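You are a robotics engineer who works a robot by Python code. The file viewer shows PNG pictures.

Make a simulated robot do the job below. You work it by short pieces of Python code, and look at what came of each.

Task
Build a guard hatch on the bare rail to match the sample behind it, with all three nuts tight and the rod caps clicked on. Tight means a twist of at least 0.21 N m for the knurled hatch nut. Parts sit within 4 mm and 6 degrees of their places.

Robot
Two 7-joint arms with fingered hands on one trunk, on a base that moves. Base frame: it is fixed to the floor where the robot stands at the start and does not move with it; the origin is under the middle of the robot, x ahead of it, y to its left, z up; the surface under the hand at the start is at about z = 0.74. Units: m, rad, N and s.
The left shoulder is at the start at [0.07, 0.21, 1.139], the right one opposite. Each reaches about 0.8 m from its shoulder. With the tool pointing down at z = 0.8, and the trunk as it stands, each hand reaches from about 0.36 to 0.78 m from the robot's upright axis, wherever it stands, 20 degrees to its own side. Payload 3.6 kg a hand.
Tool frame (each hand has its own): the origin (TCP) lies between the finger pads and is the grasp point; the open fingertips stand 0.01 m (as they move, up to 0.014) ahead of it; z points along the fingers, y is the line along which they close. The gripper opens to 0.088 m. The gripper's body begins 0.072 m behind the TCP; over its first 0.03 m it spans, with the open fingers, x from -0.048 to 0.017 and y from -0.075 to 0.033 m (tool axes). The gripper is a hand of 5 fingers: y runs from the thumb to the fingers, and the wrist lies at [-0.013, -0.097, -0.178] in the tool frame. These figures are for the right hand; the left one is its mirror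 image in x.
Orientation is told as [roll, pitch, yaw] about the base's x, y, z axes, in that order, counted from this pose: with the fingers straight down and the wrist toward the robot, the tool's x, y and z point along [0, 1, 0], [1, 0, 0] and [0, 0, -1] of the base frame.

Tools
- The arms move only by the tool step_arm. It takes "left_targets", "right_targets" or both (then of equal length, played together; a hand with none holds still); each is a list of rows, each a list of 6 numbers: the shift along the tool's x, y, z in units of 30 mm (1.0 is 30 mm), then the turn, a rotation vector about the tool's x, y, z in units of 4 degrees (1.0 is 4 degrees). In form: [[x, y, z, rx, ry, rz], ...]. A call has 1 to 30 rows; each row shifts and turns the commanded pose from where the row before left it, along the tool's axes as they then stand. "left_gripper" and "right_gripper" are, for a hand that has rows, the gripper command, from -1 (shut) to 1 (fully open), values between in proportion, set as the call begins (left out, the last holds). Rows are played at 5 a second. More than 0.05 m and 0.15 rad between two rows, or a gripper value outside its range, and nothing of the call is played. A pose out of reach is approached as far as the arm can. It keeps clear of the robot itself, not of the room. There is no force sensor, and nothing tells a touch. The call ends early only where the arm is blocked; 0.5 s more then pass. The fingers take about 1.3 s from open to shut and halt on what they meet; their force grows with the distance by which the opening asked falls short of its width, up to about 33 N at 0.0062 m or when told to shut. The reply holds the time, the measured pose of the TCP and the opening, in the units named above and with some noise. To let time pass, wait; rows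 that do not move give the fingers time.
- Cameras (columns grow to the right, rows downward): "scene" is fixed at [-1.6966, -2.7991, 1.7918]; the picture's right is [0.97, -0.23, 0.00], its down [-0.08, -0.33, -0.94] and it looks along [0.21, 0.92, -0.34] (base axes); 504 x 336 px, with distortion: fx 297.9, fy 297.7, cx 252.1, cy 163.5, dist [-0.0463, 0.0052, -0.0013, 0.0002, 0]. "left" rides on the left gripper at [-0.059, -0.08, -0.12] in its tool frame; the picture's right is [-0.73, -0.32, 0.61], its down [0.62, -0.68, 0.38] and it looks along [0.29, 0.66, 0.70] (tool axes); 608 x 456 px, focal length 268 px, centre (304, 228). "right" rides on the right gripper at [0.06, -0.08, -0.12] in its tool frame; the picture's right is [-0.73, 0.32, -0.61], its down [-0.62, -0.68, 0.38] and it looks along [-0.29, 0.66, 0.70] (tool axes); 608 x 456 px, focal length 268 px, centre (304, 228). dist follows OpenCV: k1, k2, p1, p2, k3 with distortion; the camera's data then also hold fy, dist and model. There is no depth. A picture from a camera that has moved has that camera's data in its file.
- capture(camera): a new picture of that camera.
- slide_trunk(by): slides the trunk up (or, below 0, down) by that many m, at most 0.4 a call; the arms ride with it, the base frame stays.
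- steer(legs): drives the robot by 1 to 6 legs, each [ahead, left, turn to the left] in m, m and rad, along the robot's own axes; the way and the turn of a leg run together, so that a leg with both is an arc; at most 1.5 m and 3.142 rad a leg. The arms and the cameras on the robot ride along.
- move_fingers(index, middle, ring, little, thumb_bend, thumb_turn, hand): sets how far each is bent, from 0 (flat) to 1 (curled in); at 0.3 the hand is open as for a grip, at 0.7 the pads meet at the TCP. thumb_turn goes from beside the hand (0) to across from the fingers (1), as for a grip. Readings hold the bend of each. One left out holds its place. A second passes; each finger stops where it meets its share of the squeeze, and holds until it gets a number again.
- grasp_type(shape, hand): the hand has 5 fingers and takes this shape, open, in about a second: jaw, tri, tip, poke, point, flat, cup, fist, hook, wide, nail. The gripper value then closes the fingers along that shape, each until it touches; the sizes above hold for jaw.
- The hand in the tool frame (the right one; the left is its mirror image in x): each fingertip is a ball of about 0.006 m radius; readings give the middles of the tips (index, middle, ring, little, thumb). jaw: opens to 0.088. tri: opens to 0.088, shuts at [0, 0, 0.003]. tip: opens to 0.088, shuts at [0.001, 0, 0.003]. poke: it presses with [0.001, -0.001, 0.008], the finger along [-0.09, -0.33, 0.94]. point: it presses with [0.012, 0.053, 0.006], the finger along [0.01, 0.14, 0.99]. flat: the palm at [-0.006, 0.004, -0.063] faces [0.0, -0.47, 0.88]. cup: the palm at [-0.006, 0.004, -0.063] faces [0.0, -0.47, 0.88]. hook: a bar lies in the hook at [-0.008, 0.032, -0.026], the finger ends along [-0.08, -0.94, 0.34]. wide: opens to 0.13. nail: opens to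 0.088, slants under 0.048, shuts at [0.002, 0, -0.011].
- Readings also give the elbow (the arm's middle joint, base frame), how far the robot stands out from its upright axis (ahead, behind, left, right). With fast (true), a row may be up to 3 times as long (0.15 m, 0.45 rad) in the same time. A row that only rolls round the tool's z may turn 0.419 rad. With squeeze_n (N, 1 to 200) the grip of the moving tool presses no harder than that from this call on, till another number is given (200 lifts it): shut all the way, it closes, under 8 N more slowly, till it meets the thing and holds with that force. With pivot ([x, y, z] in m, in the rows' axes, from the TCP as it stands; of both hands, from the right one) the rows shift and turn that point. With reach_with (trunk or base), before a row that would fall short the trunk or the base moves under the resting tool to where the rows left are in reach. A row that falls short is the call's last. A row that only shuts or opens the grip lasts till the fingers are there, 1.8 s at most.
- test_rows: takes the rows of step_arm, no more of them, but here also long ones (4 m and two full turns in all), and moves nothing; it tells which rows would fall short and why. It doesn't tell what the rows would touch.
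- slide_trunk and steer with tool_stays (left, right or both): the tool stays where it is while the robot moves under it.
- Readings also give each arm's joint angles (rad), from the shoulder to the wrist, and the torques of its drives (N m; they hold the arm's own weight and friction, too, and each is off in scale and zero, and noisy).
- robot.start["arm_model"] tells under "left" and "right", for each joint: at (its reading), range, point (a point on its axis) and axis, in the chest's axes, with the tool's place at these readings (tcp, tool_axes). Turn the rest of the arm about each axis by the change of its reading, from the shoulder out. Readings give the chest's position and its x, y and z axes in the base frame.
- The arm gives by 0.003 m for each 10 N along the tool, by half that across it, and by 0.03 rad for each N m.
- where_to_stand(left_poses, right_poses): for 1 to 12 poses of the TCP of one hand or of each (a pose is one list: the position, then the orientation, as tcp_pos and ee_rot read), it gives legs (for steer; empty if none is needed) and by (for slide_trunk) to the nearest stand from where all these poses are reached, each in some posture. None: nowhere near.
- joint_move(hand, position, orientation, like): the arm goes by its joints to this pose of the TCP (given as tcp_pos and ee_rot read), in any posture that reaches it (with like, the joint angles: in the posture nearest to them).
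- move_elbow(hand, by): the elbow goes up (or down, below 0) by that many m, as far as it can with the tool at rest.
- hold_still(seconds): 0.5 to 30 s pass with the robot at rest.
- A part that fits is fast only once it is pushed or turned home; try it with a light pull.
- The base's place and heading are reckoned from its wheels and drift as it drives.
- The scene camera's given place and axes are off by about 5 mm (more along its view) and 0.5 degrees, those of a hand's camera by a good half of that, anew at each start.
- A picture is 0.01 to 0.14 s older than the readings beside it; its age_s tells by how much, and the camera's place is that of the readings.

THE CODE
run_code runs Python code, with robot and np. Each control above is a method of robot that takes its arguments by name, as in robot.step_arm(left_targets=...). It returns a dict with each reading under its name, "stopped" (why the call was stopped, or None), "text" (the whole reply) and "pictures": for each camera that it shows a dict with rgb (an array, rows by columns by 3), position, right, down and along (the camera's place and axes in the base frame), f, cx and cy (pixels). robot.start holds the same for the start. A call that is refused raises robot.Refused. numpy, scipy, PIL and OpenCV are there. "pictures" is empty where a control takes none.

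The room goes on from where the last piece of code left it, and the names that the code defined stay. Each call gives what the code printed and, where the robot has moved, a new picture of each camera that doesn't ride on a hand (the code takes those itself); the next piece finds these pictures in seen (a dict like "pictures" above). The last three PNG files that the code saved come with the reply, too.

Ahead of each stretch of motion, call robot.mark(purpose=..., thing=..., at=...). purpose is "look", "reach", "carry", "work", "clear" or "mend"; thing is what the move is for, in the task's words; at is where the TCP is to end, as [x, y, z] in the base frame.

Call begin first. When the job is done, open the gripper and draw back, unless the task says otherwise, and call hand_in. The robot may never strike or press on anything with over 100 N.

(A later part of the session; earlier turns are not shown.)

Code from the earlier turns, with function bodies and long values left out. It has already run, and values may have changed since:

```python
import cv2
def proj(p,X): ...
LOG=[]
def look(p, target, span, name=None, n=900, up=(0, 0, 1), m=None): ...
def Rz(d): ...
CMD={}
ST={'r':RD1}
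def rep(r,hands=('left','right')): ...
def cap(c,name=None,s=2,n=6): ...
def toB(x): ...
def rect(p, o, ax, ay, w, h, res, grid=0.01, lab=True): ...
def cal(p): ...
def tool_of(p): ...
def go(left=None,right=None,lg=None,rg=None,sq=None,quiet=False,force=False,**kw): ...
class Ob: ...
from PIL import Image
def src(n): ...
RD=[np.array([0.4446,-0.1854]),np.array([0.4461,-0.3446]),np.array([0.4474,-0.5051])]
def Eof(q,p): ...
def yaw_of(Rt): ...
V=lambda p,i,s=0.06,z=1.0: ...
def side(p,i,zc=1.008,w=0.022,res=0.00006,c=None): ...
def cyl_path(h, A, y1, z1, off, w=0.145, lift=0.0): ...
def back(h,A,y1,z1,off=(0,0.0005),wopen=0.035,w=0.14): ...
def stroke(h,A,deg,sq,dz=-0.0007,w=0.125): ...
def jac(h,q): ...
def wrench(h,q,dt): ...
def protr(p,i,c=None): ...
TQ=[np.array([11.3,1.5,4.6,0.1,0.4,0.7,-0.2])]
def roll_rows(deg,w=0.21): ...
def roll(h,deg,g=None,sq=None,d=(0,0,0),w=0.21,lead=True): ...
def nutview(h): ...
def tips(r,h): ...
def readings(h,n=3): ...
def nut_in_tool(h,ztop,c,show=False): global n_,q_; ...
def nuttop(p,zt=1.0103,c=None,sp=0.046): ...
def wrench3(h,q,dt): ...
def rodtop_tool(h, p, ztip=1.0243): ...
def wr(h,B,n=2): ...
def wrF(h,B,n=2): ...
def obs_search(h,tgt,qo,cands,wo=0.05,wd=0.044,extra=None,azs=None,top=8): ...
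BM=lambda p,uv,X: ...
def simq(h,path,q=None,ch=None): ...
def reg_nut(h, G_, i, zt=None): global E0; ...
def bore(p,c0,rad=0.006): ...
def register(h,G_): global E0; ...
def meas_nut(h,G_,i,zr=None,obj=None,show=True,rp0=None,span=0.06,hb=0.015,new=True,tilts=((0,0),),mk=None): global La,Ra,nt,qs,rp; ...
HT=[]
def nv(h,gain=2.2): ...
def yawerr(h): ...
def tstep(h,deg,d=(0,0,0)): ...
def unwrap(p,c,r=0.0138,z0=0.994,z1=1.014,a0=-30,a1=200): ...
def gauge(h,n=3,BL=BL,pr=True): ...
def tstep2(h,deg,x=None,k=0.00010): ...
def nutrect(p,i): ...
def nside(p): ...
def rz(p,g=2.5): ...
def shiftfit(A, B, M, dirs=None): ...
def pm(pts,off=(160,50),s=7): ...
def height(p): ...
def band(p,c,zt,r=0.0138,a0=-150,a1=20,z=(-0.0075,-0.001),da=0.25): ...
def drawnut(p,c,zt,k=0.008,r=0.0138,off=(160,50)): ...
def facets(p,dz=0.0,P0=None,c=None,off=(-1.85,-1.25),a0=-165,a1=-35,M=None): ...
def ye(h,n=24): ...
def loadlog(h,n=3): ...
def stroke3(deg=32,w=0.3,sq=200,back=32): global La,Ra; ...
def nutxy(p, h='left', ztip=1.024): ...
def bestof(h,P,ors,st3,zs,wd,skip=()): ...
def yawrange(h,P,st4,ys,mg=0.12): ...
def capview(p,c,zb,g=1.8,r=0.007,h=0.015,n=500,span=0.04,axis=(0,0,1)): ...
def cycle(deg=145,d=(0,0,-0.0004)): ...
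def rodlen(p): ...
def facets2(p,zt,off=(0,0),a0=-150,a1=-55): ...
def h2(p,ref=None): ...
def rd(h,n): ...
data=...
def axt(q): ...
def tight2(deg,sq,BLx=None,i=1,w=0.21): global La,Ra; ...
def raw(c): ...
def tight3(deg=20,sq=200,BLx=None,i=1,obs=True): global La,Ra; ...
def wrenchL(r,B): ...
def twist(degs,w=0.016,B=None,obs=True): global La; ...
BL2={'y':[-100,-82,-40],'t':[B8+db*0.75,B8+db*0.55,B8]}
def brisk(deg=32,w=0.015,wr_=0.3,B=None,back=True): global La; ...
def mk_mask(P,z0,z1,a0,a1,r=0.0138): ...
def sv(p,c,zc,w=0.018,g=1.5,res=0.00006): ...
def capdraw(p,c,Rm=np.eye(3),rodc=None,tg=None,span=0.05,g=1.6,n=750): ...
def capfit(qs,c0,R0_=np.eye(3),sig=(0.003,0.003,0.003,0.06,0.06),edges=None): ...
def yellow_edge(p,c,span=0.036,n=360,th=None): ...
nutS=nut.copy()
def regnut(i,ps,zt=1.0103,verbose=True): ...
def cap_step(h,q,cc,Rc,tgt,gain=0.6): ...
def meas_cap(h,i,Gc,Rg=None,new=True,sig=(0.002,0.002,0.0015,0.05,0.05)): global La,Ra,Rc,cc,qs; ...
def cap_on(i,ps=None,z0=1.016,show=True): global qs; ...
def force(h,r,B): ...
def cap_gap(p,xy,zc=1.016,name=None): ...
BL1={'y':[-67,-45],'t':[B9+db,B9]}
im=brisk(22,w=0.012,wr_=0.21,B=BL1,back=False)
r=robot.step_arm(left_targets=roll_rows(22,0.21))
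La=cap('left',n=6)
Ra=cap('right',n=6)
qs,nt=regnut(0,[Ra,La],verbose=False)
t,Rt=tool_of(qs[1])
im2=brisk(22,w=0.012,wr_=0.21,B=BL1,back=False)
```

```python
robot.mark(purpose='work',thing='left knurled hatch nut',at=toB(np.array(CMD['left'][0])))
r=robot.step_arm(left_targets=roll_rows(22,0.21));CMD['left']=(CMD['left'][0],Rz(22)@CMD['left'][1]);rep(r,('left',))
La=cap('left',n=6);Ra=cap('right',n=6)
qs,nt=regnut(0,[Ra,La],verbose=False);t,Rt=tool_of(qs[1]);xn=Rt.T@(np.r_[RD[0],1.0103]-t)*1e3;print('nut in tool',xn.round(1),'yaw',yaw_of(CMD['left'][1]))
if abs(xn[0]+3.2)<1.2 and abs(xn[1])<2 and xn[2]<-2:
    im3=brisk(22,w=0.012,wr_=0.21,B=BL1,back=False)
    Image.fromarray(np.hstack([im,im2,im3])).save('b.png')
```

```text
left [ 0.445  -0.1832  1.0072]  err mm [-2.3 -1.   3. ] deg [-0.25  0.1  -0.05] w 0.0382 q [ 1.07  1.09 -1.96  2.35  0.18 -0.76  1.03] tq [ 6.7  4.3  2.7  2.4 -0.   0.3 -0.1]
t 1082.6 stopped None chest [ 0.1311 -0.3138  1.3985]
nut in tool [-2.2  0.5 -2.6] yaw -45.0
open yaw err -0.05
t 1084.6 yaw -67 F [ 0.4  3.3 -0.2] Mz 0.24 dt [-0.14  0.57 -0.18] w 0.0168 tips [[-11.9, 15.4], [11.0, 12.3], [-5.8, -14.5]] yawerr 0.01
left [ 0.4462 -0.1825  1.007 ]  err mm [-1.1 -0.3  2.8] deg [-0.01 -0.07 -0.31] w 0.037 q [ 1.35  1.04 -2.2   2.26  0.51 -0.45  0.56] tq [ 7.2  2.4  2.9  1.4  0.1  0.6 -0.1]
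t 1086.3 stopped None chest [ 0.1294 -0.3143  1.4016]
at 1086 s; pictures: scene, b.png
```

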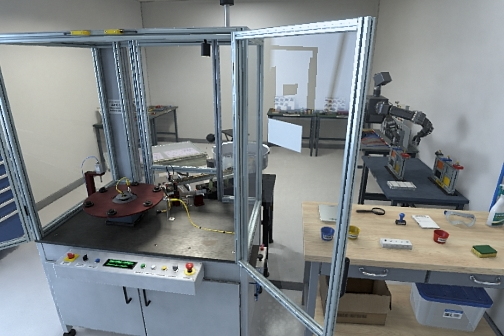

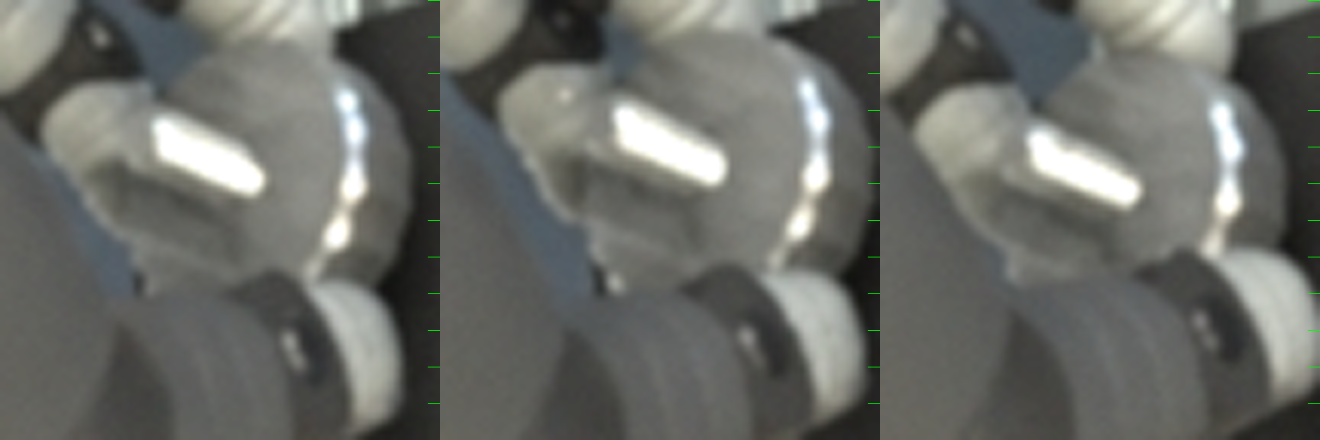

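```python
r=ST['r'];J=jac('left',r['left_joint angles']);Rt=CMD['left'][1];Jt=np.vstack([Rt.T@J[:3],Rt.T@J[3:]]);Jt[0]+=0.003*Jt[4];Jt[1]-=0.003*Jt[3]
np.set_printoptions(suppress=True,precision=3,linewidth=150);print(Jt)
sg=np.array([1,1,.8,.8,.15,.15,.04]);A=np.vstack([Jt[[0,1,2,5]].T/sg[:,None],np.diag([1/20,1/20,1/6,1/1])]);C=np.linalg.inv(A.T@A);print(np.sqrt(np.diag(C)))
print((C@A.T)[3,:7]/sg)
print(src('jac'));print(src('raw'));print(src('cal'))
print(BL2)
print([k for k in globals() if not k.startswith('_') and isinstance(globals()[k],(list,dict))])
```

```text
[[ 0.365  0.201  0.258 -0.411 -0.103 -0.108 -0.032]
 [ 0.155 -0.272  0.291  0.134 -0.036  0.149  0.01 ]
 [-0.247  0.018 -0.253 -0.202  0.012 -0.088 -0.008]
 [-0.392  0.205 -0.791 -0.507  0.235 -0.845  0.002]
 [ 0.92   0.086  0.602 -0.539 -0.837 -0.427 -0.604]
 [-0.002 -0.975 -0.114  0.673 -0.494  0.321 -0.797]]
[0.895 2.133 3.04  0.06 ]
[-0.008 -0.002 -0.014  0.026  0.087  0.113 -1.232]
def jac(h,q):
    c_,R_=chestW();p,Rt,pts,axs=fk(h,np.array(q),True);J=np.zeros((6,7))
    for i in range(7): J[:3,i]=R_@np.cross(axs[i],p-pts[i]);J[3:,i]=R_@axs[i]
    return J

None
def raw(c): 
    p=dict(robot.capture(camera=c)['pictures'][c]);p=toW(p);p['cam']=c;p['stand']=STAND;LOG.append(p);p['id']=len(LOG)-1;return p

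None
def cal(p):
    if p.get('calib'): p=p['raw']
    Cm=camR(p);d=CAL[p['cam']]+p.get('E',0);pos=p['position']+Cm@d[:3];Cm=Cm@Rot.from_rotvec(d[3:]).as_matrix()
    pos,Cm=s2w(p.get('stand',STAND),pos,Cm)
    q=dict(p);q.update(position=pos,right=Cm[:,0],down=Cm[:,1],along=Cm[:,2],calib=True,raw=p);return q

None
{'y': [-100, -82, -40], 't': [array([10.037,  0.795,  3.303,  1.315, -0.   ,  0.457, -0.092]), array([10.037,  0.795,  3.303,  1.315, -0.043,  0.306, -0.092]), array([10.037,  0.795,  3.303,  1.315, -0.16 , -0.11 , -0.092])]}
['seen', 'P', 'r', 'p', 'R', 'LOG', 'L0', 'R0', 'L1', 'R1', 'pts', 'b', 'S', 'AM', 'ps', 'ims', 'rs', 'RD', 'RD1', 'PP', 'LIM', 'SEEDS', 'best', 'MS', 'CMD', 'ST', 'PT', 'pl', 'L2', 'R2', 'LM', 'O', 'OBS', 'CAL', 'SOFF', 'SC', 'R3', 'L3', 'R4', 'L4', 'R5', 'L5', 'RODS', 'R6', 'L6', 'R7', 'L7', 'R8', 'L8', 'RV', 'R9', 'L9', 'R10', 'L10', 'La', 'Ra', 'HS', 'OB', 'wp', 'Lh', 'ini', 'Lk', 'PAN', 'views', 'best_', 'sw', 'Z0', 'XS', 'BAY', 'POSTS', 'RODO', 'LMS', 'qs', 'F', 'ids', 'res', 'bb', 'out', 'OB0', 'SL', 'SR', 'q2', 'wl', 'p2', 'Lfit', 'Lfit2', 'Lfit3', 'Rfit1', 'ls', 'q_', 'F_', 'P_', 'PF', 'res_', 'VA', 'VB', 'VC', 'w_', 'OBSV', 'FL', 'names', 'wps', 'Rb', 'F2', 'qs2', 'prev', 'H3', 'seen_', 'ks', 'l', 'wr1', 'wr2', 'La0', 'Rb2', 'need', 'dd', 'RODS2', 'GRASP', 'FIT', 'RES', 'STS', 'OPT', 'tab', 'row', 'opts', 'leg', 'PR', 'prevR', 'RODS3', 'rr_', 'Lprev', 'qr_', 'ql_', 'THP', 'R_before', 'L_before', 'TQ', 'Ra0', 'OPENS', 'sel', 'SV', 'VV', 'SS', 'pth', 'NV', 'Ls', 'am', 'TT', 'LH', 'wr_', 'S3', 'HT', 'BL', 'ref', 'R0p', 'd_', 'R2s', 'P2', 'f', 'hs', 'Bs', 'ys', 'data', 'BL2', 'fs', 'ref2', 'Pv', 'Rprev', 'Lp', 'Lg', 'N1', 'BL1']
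at 1086 s; pictures: none, as the robot has not moved
```

```python
robot.mark(purpose='work',thing='left knurled hatch nut',at=toB(np.array(CMD['left'][0])))
p0,R0_=CMD['left'];R1_=Rz(22)@R0_;d=R1_@np.array([0.0015,0,0.0005])
go(left=[(p0+d,R1_)],base='cmd',v=0.02,w=0.6)
La=cap('left',n=6);Ra=cap('right',n=6)
qs,nt=regnut(0,[Ra,La],verbose=False);t,Rt=tool_of(qs[1]);xn=Rt.T@(np.r_[RD[0],1.0103]-t)*1e3;print('nut in tool',xn.round(1),'yaw',yaw_of(CMD['left'][1]))
if abs(xn[0]+3.9)<1.2 and abs(xn[1])<2 and xn[2]<-2:
    im4=brisk(24,w=0.012,wr_=0.21,B=BL1,back=False)
    Image.fromarray(np.hstack([im2,im3,im4])).save('b.png')
```

```text
left [ 0.447 -0.18   1.006]  err mm [-1.6  1.4  1.9] deg [ 0.05  0.52 -0.23] w 0.0371 q [ 1.07  1.08 -1.96  2.34  0.2  -0.75  1.01] tq [ 6.2  4.5  2.6  2.3 -0.   0.3 -0.2]
t 1087.1 stopped None chest [ 0.131 -0.314  1.403]
nut in tool [-4.4  1.7 -4.7] yaw -45.000000000000014
open yaw err -0.23
t 1089.0 yaw -69 F [-5.9  8.6  1.9] Mz 0.21 dt [0.37 1.91 0.08] w 0.0201 tips [[-1.5, 18.5], [8.0, 11.0], [-4.7, -14.2]] yawerr 0.12
left [ 0.446 -0.182  1.005]  err mm [-2.4 -0.8  1.6] deg [ 0.13  0.12 -0.12] w 0.0377 q [ 1.36  1.03 -2.21  2.24  0.57 -0.43  0.48] tq [ 7.4  2.8  3.   1.8  0.   0.4 -0.1]
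t 1090.5 stopped None chest [ 0.132 -0.314  1.402]
at 1091 s; pictures: scene, b.png
```

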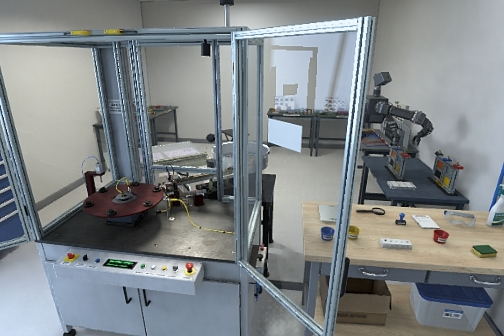

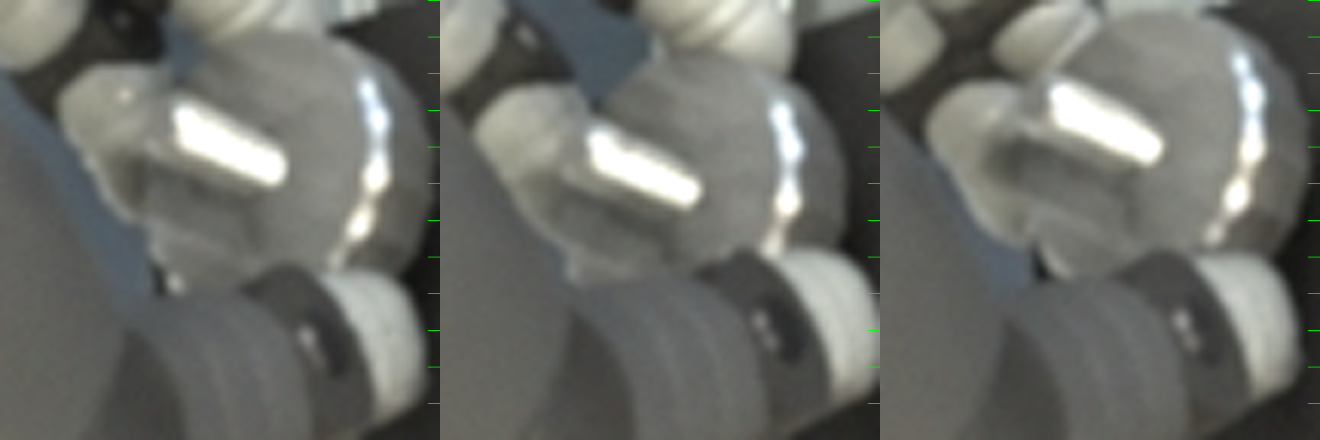

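```python
robot.mark(purpose='work',thing='left knurled hatch nut',at=toB(np.array(CMD['left'][0])))
p0,R0_=CMD['left'];R1_=Rz(24)@R0_;d=R1_@np.array([-0.0009,0.0004,-0.0003])
go(left=[(p0+d,R1_)],base='cmd',v=0.02,w=0.6)
La=cap('left',n=6);Ra=cap('right',n=6)
qs,nt=regnut(0,[Ra,La],verbose=False);t,Rt=tool_of(qs[1]);xn=Rt.T@(np.r_[RD[0],1.0103]-t)*1e3;print('nut in tool',xn.round(1),'yaw',yaw_of(CMD['left'][1]))
if abs(xn[0]+3.1)<0.9 and abs(xn[1])<2 and xn[2]<-2:
    im5=brisk(22,w=0.0115,wr_=0.21,B=BL1,back=False)
    Image.fromarray(np.hstack([im3,im4,im5])).save('b.png')
```

```text
left [ 0.447 -0.183  1.007]  err mm [-1.5 -1.4  2.8] deg [ 0.18  0.03 -0.4 ] w 0.038 q [ 1.04  1.08 -1.93  2.34  0.2  -0.76  1.  ] tq [ 6.3  4.5  3.   2.6 -0.   0.3 -0.1]
t 1092.3 stopped None chest [ 0.13  -0.315  1.4  ]
nut in tool [-2.6 -0.4 -3.2] yaw -45.000000000000014
open yaw err -0.39
t 1094.7 yaw -67 F [-8.8 -7.7  1.9] Mz -0.05 dt [ 1.19 -0.58  0.22] w 0.009 tips [[-7.0, 12.8], [6.5, 9.8], [7.1, 3.5]] yawerr -0.08
left [ 0.447 -0.182  1.007]  err mm [-1.3  0.2  3.1] deg [ 0.1   0.3  -0.23] w 0.0377 q [ 1.31  1.06 -2.15  2.26  0.56 -0.47  0.49] tq [ 7.7  2.4  2.9  1.4  0.1  0.6 -0.1]
t 1096.7 stopped None chest [ 0.13  -0.314  1.401]
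at 1097 s; pictures: scene, b.png
```

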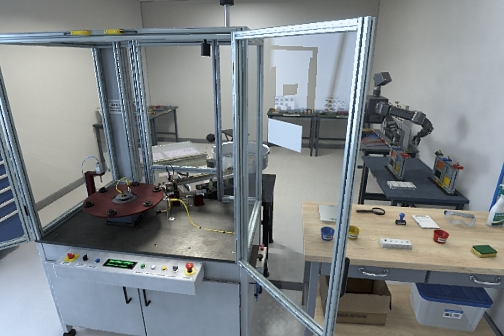

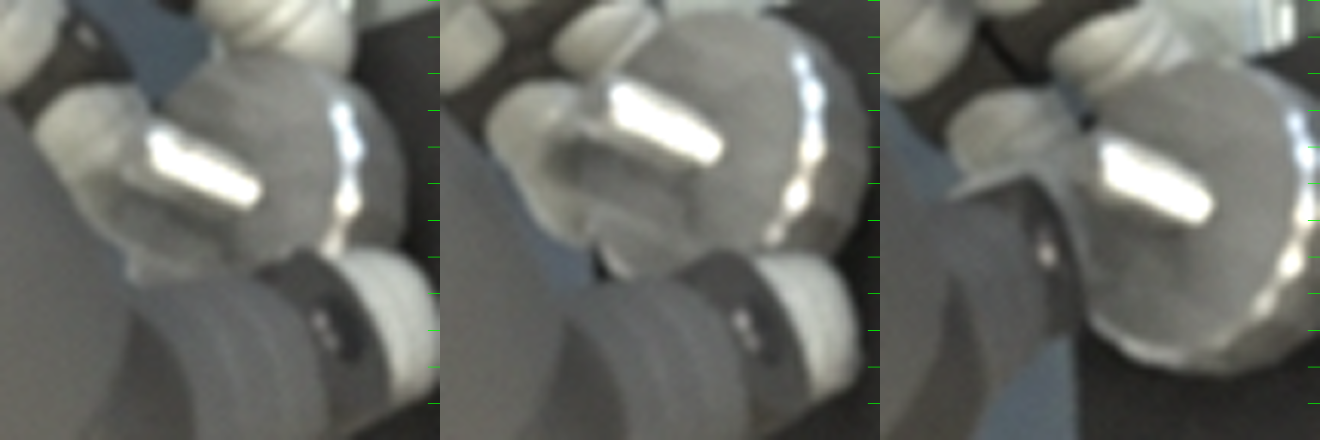

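```python
L5=La;Lb=cap('left',n=8);Rb=cap('right',n=8)
def crop(p,c,h=60,g=1.6,n=640):
    im=np.asarray(p['rgb'])[int(c[1])-h:int(c[1])+h,int(c[0])-h:int(c[0])+h];return cv2.resize(np.clip(im.astype(float)*g,0,255).astype(np.uint8),(n,n),interpolation=cv2.INTER_CUBIC)
lk=look(Rb,np.r_[RD[0],1.005],0.08,n=640)
Image.fromarray(np.hstack([crop(L5,(305,282)),crop(Lb,(305,282)),np.clip(lk['rgb'].astype(float)*1.5,0,255).astype(np.uint8)])).save('b.png')
print(ST['r']['left_fingertips'],ST['r']['left_bend'])
print(type(data),len(data),str(data)[:600]);print(str(TQ)[:500]);print(str(HT)[:500])
```

```text
[[-0.0066, 0.0242, 0.0045], [0.0078, 0.0234, 0.0038], [0.0218, -0.006, -0.0476], [0.0309, -0.0069, -0.0516], [-0.0003, -0.0256, 0.0029]] [0.53, 0.53, 0.95, 0.96, 0.51, 1.0]
<class 'list'> 6 [([1.06, -0.11, -1.7, 1.32, 1.74, -1.32, -1.54], array([10.384, -2.062,  3.886,  1.304,  0.466, -0.052, -0.066])), ([1.02, 0.07, -1.68, 1.58, 1.53, -1.02, -0.95], array([ 9.823, -1.873,  4.15 ,  1.55 ,  0.37 ,  0.517, -0.083])), ([1.01, 0.15, -1.72, 1.74, 1.22, -0.85, -0.4], array([ 9.365, -1.427,  4.09 ,  1.965,  0.2  ,  0.783, -0.085])), ([0.58, 0.12, -1.57, 1.95, 0.08, -1.41, 0.95], array([ 6.365, -2.552,  2.675,  2.985, -0.153,  0.325, -0.09 ])), (array([ 1.375,  0.278, -2.236,  2.18 ,  0.239, -1.129,  1.721]), array([10.037,  0.795,  3.303,  1.315, -0.16 , -0.11 , -0.092])), ([1.53, -0.04
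[array([11.3,  1.5,  4.6,  0.1,  0.4,  0.7, -0.2])]
[]
at 1097 s; pictures: b.png
```

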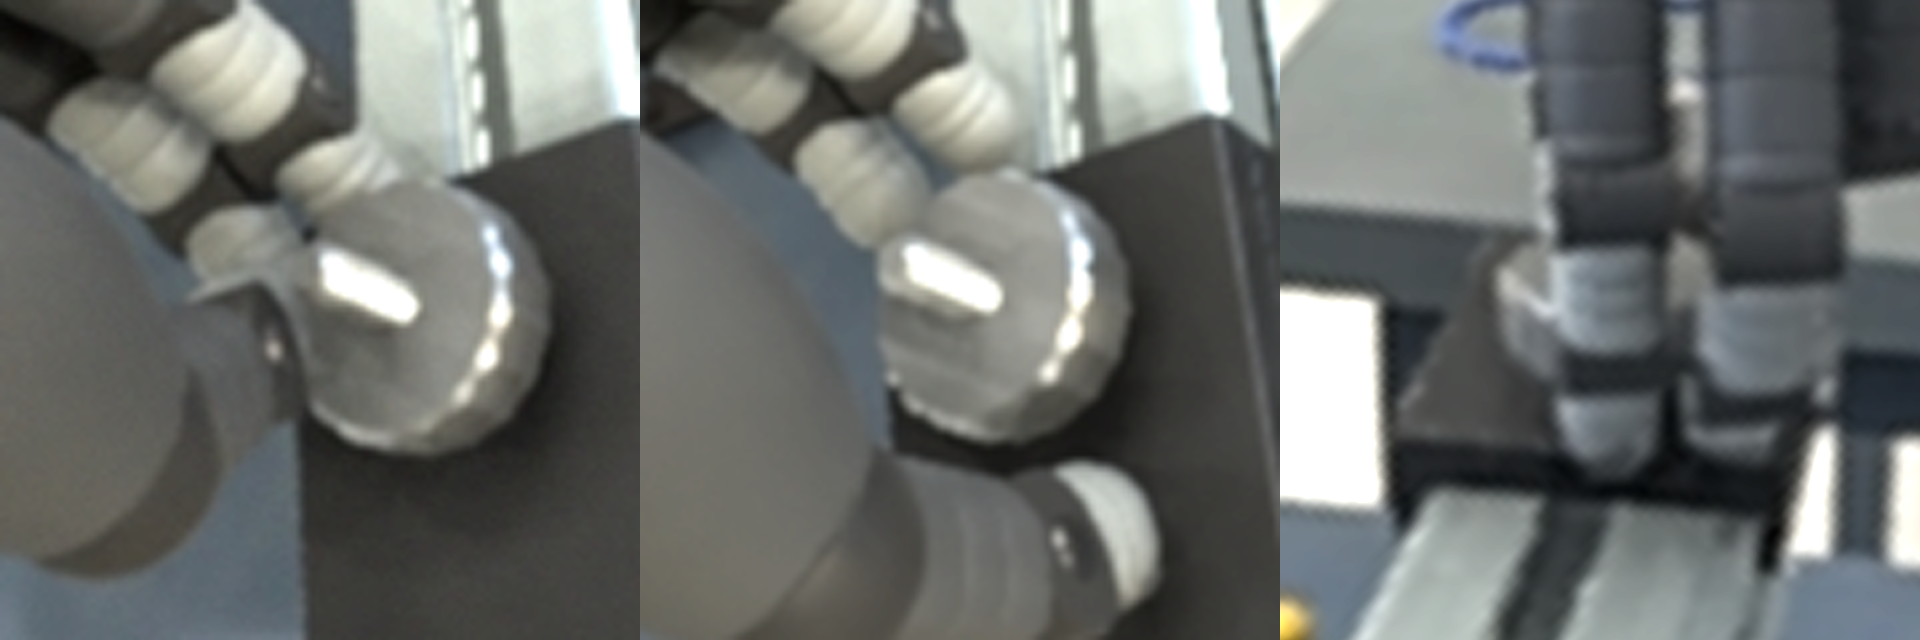

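```python
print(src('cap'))
for p in LOG[-34:]:
    q=cal(p);t,Rt=tool_of(q);print(p['id'],p['cam'],np.asarray(p['rgb']).dtype,t.round(4),'yaw %.1f'%yaw_of(Rt),p.get('time_s'))
```

```text
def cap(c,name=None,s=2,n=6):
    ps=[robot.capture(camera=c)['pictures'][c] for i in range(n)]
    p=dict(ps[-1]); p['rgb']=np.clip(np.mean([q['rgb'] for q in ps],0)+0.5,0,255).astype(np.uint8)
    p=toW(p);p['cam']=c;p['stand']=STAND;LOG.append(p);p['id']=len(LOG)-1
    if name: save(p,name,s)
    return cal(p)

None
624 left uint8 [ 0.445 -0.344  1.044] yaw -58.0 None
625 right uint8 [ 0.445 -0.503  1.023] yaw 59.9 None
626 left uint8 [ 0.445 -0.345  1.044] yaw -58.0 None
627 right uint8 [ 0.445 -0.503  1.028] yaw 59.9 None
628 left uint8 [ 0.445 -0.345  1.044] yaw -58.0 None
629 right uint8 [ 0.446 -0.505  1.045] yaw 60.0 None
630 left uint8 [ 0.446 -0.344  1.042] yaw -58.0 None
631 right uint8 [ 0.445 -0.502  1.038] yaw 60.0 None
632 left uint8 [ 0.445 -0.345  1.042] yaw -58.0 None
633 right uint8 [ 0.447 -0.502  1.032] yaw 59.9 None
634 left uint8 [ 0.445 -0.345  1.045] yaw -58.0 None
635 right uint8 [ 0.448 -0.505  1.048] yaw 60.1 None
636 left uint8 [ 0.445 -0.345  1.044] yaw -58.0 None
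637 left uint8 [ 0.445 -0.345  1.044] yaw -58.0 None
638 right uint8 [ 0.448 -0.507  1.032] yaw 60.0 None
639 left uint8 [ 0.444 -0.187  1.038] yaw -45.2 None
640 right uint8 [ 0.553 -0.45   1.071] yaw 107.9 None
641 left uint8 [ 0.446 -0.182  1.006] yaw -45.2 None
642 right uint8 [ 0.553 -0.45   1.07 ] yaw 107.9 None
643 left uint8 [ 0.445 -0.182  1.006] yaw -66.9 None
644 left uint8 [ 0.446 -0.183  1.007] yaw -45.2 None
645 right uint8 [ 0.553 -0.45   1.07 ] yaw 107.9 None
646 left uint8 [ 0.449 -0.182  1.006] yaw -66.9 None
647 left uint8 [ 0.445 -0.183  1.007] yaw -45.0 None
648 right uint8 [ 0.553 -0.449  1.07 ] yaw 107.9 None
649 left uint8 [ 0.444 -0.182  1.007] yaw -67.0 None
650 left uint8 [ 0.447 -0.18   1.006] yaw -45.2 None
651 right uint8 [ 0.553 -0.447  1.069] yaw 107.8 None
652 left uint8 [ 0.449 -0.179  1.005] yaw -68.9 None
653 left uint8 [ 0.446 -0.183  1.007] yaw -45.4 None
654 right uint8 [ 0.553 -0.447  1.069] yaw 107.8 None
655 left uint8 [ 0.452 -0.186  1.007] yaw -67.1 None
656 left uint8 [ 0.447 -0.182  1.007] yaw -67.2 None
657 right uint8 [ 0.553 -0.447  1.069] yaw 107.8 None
at 1097 s; pictures: none, as the robot has not moved
```

```python
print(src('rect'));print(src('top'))
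def ortho(p,c,z,span=0.032,n=480):
    xs=np.linspace(-span/2,span/2,n);U,V=np.meshgrid(xs,xs);X=np.stack([c[0]-V,c[1]-U,np.full_like(U,z)],-1).reshape(-1,3)
    uv=proj(p,X).reshape(n,n,2).astype(np.float32);return cv2.remap(np.asarray(p['rgb']).astype(np.float32),uv[...,0],uv[...,1],cv2.INTER_LANCZOS4)
ims=[];QQ={}
for k in [641,644,647,650,653,655,656]:
    q=cal(LOG[k]);qs_,nt=regnut(0,[q],verbose=False);QQ[k]=qs_[0];im=ortho(qs_[0],RD[0],1.0103,0.036);im=np.clip((im-20)*2.4,0,255).astype(np.uint8).copy();cv2.putText(im,str(k),(5,20),0,0.7,(0,255,0),2);ims.append(im)
ims.append(np.zeros_like(ims[0]))
Image.fromarray(np.vstack([np.hstack(ims[:4]),np.hstack(ims[4:])])).save('b.png')
```

```text
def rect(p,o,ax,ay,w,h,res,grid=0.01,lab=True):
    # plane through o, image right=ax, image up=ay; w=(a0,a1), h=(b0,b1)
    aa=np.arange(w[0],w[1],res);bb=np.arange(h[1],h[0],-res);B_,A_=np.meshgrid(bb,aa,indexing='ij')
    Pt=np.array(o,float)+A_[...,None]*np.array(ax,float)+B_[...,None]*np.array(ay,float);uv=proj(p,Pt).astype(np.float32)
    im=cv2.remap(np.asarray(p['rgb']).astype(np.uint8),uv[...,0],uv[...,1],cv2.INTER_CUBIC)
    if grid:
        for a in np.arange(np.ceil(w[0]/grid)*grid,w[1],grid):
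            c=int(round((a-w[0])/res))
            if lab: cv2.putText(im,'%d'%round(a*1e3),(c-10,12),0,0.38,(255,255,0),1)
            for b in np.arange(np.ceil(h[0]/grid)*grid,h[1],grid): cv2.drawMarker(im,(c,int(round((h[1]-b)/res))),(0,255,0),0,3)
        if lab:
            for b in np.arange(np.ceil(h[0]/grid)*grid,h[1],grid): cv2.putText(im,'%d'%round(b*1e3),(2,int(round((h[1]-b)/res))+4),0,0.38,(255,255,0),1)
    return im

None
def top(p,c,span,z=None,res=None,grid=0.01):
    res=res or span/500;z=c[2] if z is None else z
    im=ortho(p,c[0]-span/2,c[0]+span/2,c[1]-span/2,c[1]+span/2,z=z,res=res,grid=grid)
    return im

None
at 1097 s; pictures: b.png
```

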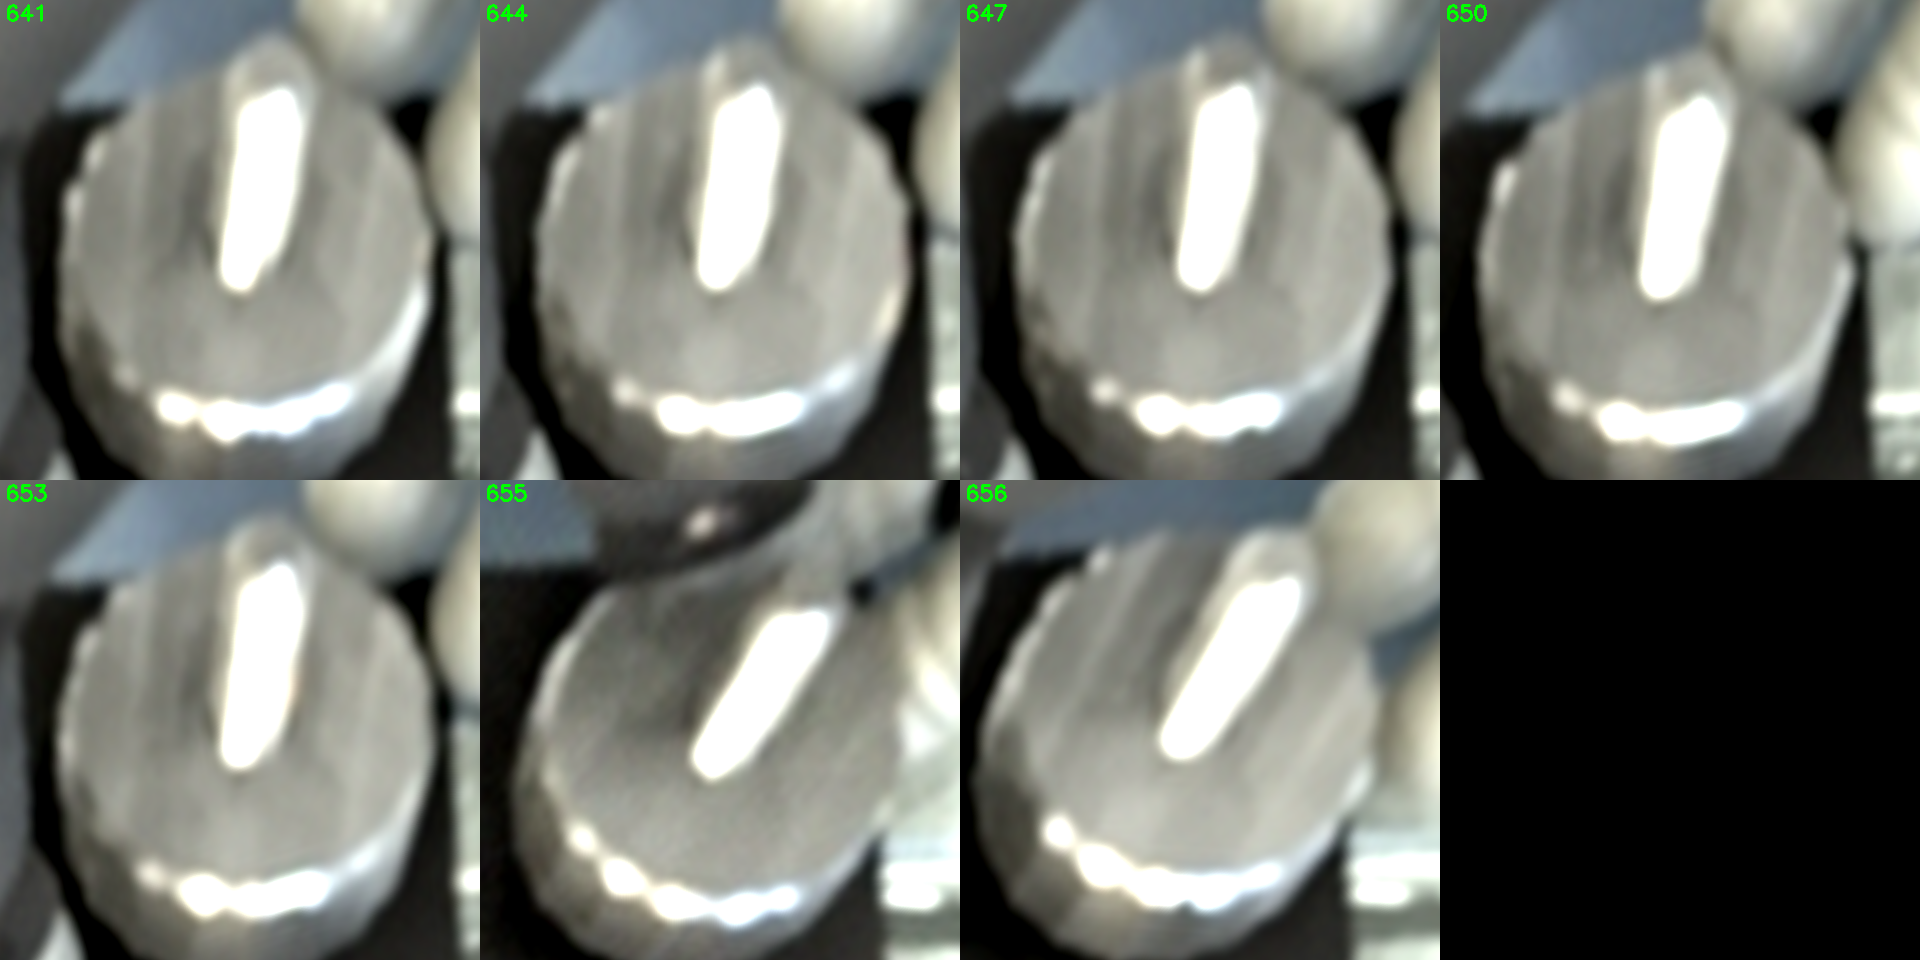

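```python
orth2=ortho
def ortho(p,u0,u1,v0,v1,z=0.7405,res=0.001,grid=0.01): return rect(p,(0,0,z),(0,-1,0),(1,0,0),(-v1,-v0),(u0,u1),res,grid)
from scipy.ndimage import map_coordinates,gaussian_filter
from scipy.optimize import least_squares
def nutphase(q,c0,show=True):
    n=480;span=0.036;im=orth2(q,c0,1.0103,span,n).mean(2);s=span/(n-1)
    # centre from the outline to left and right and the glint ring
    g=gaussian_filter(im,3);c=np.array([240.,240.])
    d=q['position'][:2]-c0[:2];a0=np.arctan2(-d[0],-d[1])   # image angle toward the camera (x right=-v, y down=-u)
    for it in range(4):
        P=[]
        for a in a0+np.radians(np.r_[np.arange(-35,36,3)]):
            rr=np.arange(115,175,0.5);v=map_coordinates(g,[c[1]+rr*np.sin(a),c[0]+rr*np.cos(a)],order=1);k=np.argmax(v);P.append((c[0]+rr[k]*np.cos(a),c[1]+rr[k]*np.sin(a),0))
        for a in a0+np.radians(np.r_[np.arange(88,128,3),-np.arange(88,128,3)]):
            rr=np.arange(120,185,0.5);v=map_coordinates(g,[c[1]+rr*np.sin(a),c[0]+rr*np.cos(a)],order=1);dv=np.gradient(v);k=np.argmin(dv)
            if dv[k]<-0.6: P.append((c[0]+rr[k]*np.cos(a),c[1]+rr[k]*np.sin(a),1))
        P=np.array(P)
        f=lambda x:np.hypot(P[:,0]-x[0],P[:,1]-x[1])-np.where(P[:,2]>0,x[2],x[2]-8)
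        x=least_squares(f,[*c,152],loss='cauchy',f_scale=2).x;c=x[:2]
    aa=a0+np.radians(np.arange(-70,70,0.5));rr=x[2]-8+np.arange(-8,9,2)
    pr=np.mean([map_coordinates(im,[c[1]+r_*np.sin(aa),c[0]+r_*np.cos(aa)],order=1) for r_ in rr],0)
    lp=gaussian_filter(pr,22);h=(pr/lp-1)*np.hanning(len(aa));z=(h*np.exp(-1j*16*aa)).sum();ph=(-np.degrees(np.angle(z))/16)%22.5
    o=np.clip((im-20)*1.6,0,255).astype(np.uint8);o=cv2.cvtColor(o,cv2.COLOR_GRAY2RGB)
    for p_ in P: cv2.circle(o,(int(p_[0]),int(p_[1])),1,(255,0,0),-1)
    for k in range(16):
        a=np.radians(ph+22.5*k);cv2.line(o,(int(c[0]+165*np.cos(a)),int(c[1]+165*np.sin(a))),(int(c[0]+185*np.cos(a)),int(c[1]+185*np.sin(a))),(0,255,0),1)
    cv2.putText(o,'%d %.1f'%(q['id'],ph),(5,20),0,0.7,(0,255,0),2)
    print(q['id'],'centre',c.round(1),'r %.1f'%x[2],'phase (cw) %.1f'%ph,'amp %.2f'%(abs(z)/len(aa)*4));return o
ims=[nutphase(cal(LOG[k]),np.array(RD[0])) for k in [641,644,647,650,653,655,656]];ims.append(np.zeros_like(ims[0]))
Image.fromarray(np.vstack([np.hstack(ims[:4]),np.hstack(ims[4:])])).save('b.png')
```

```text
641 centre [232.7 248.5] r 181.6 phase (cw) 2.1 amp 0.07
644 centre [235.3 242.4] r 182.4 phase (cw) 11.8 amp 0.07
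647 centre [239.7 246.7] r 181.7 phase (cw) 11.5 amp 0.09
650 centre [210.4 245.5] r 183.3 phase (cw) 14.0 amp 0.10
653 centre [243.9 240.4] r 182.8 phase (cw) 11.3 amp 0.08
655 centre [244.2 268.1] r 183.8 phase (cw) 13.5 amp 0.12
656 centre [230.5 238.6] r 182.5 phase (cw) 7.2 amp 0.07
at 1097 s; pictures: b.png
```

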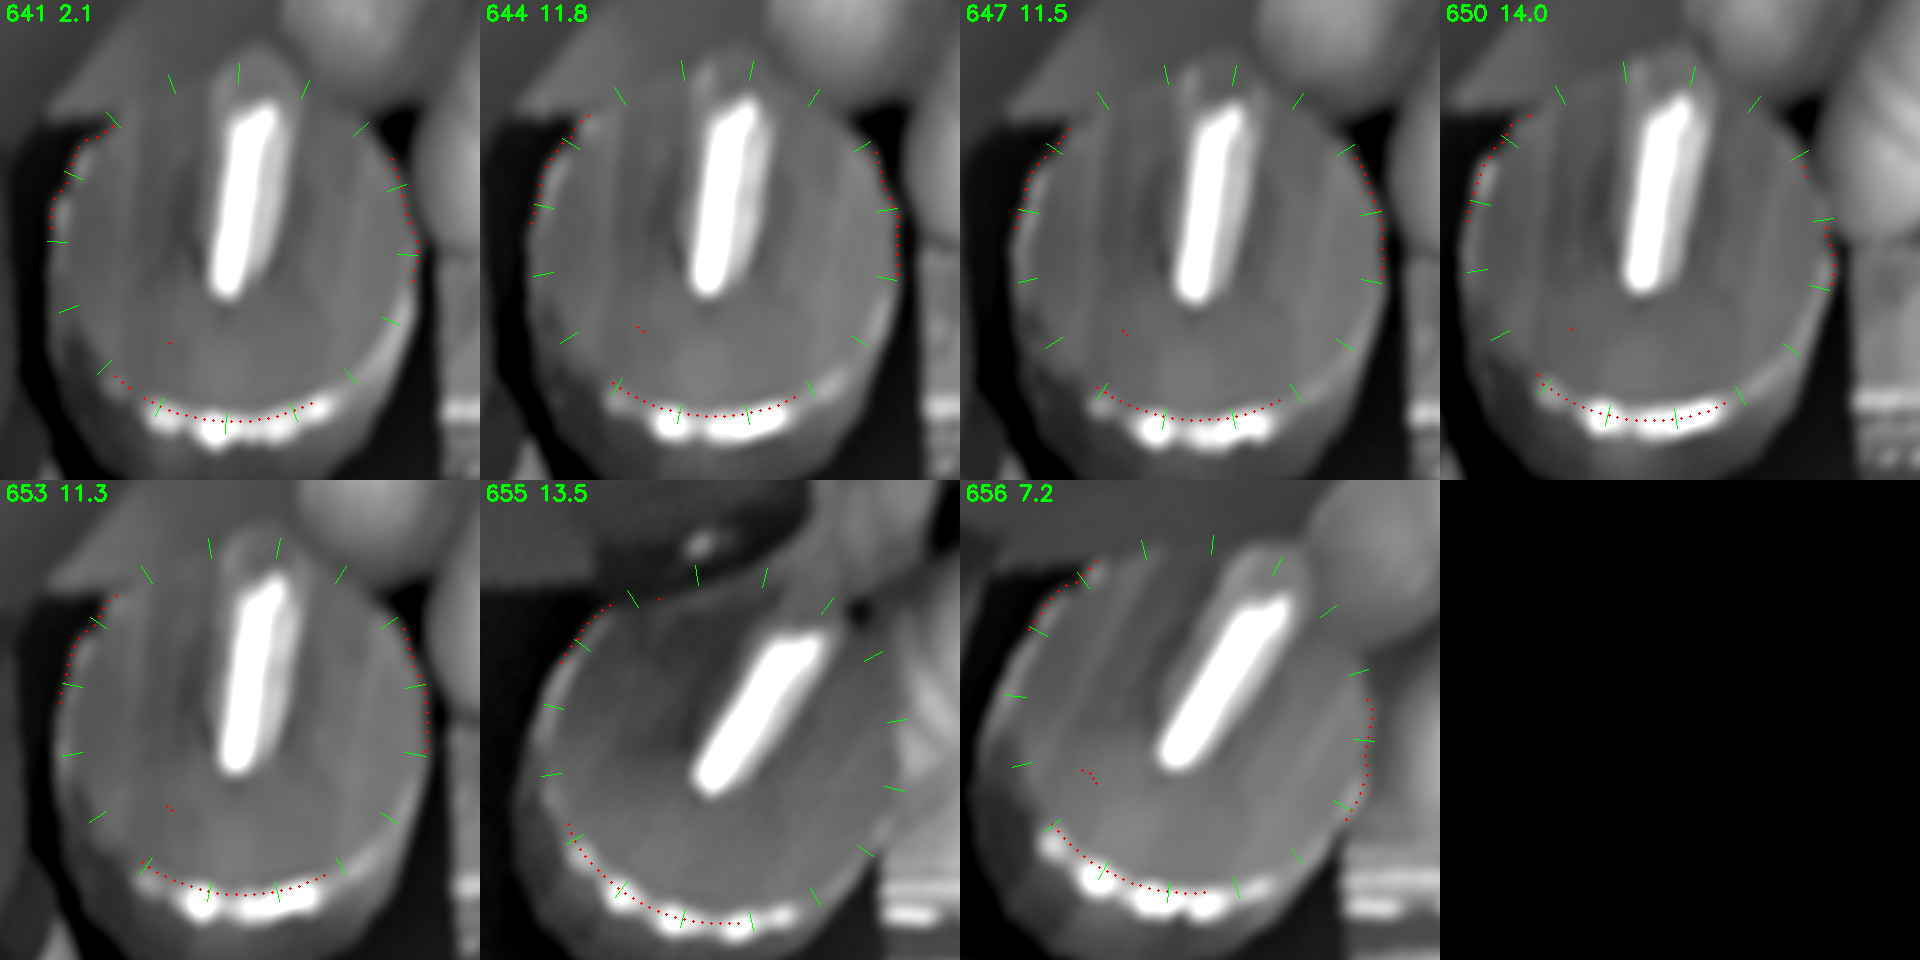

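```python
print({k:(v if np.size(v)<10 else np.shape(v)) for k,v in vars(nutS).items() if not isinstance(v,list)})
def rimprof(q,c0):
    n=560;span=0.042;im=orth2(q,c0,1.0103,span,n).mean(2)
    g=gaussian_filter(im,3);c=np.array([280.,280.]);R_=186
    d=q['position'][:2]-c0[:2];a0=np.arctan2(-d[0],-d[1])
    for it in range(5):
        P=[];W=40 if it<2 else 16
        for a in a0+np.radians(np.r_[np.arange(-35,36,3)]):
            rr=np.arange(R_-W,R_+W,0.5);v=map_coordinates(g,[c[1]+rr*np.sin(a),c[0]+rr*np.cos(a)],order=1);k=np.argmax(v);P.append((c[0]+rr[k]*np.cos(a),c[1]+rr[k]*np.sin(a),0))
        for a in a0+np.radians(np.r_[np.arange(88,128,3),-np.arange(88,128,3)]):
            rr=np.arange(R_-W,R_+W,0.5);v=map_coordinates(g,[c[1]+rr*np.sin(a),c[0]+rr*np.cos(a)],order=1);dv=np.gradient(v);k=np.argmin(dv)
            if dv[k]<-0.6: P.append((c[0]+rr[k]*np.cos(a),c[1]+rr[k]*np.sin(a),1))
        P=np.array(P);f=lambda x:np.hypot(P[:,0]-x[0],P[:,1]-x[1])-np.where(P[:,2]>0,R_,R_-4)
        c=least_squares(f,c,loss='cauchy',f_scale=2).x
    aa=np.radians(np.arange(20,200,0.25));rr=np.arange(R_-25,R_+75,1.)
    return np.array([map_coordinates(im,[c[1]+r_*np.sin(aa),c[0]+r_*np.cos(aa)],order=1) for r_ in rr]),c
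rows=[];PRF={}
for k in [641,643,644,646,647,649,650,652,653,655,656]:
    u,c=rimprof(cal(LOG[k]),np.array(RD[0]));PRF[k]=u;o=cv2.cvtColor(np.clip((u-20)*1.3,0,255).astype(np.uint8),cv2.COLOR_GRAY2RGB);o=cv2.resize(o,None,fx=2,fy=1)
    for a in range(20,200,10): cv2.line(o,((a-20)*8,0),((a-20)*8,8),(0,255,0),1)
    cv2.putText(o,str(k),(5,30),0,0.6,(0,255,0),2);rows.append(o);print(k,c.round(1))
Image.fromarray(np.vstack(rows)).save('b.png')
```

```text
{'name': 'nut', 'mk': <function mk_nut2 at 0x7f97edc1e020>, 'c': array([0., 0., 0.]), 'R': array([[1., 0., 0.],
       [0., 1., 0.],
       [0., 0., 1.]]), 'free': array([ True,  True,  True,  True,  True, False]), 'sig': array([0.002, 0.002, 0.002, 0.08 , 0.08 , 0.08 ]), 'dims': array([0.014, 0.009, 0.003, 0.009, 0.015]), 'dsig': None, 'occ': None, 'w': 1.0}
641 [274.7 287.4]
643 [283.9 311.7]
644 [275.2 285.5]
646 [292. 299.]
647 [279.7 291.3]
649 [282.  308.6]
650 [250.2 280.6]
652 [272.5 297.3]
653 [283.6 284.7]
655 [288.3 305.6]
656 [269.7 281.6]
at 1097 s; pictures: b.png
```

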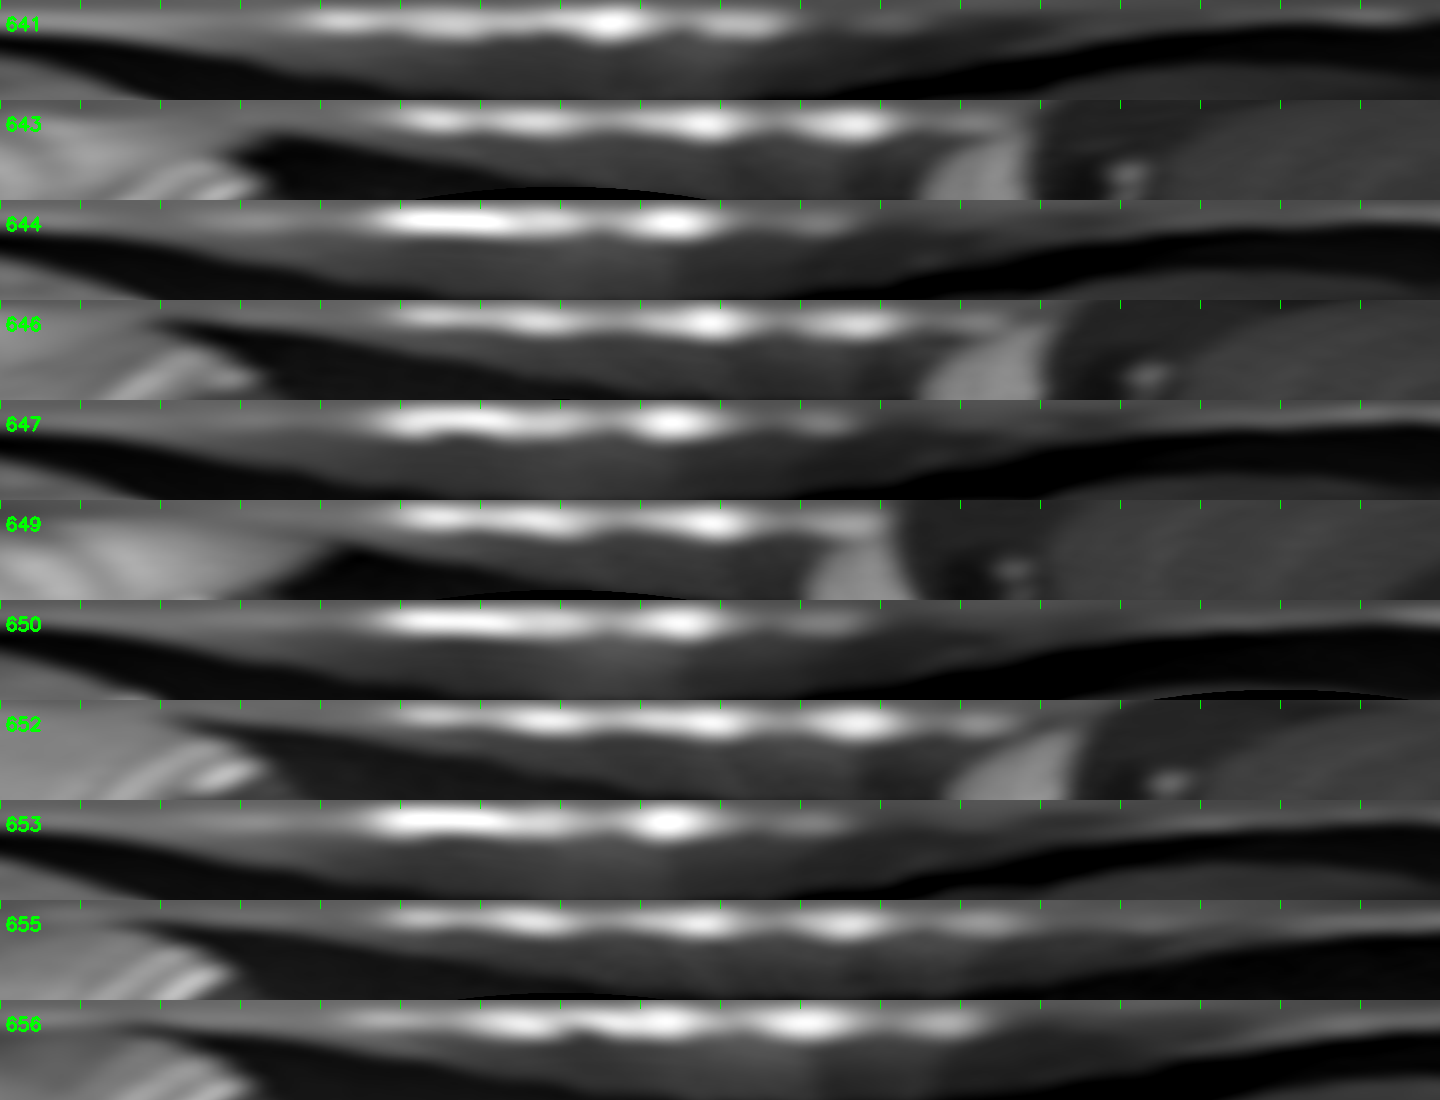

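```python
def nut_in_tool(q,i=0):
    u,c=rimprof(q,np.array(RD[i]));s=0.042/559;X=np.r_[RD[i][0]-(c[1]-279.5)*s,RD[i][1]-(c[0]-279.5)*s,1.0103];t,Rt=tool_of(q);return Rt.T@(X-t)*1e3,u
for k in [641,643,644,646,647,649,650,652,653,655,656]:
    print(k,nut_in_tool(cal(LOG[k]))[0].round(1))
# the two views of the same pose, registered on the hinge block and rod
def o3(k,z=1.0103): return orth2(cal(LOG[k]),np.array(RD[0]),z,0.06,800)
a,b=o3(655),o3(656);c_=o3(646);d_=o3(649)
f=lambda x:np.clip((x-15)*2.0,0,255).astype(np.uint8)
Image.fromarray(np.vstack([np.hstack([f(a),f(b)]),np.hstack([f(c_),f(d_)])])).save('b.png')
```

```text
641 [-3.1  0.5 -4.2]
643 [-4.2  2.7 -4.3]
644 [-2.9  0.2 -3.3]
646 [-6.9  1.9 -4.7]
647 [-2.5  0.6 -3.1]
649 [-3.1  2.3 -3.7]
650 [-4.1  0.8 -4.7]
652 [-7.8  3.4 -5.7]
653 [-3.   0.1 -3.4]
655 [-9.  -3.6 -3.7]
656 [-3.2  1.7 -3.2]
at 1097 s; pictures: b.png
```

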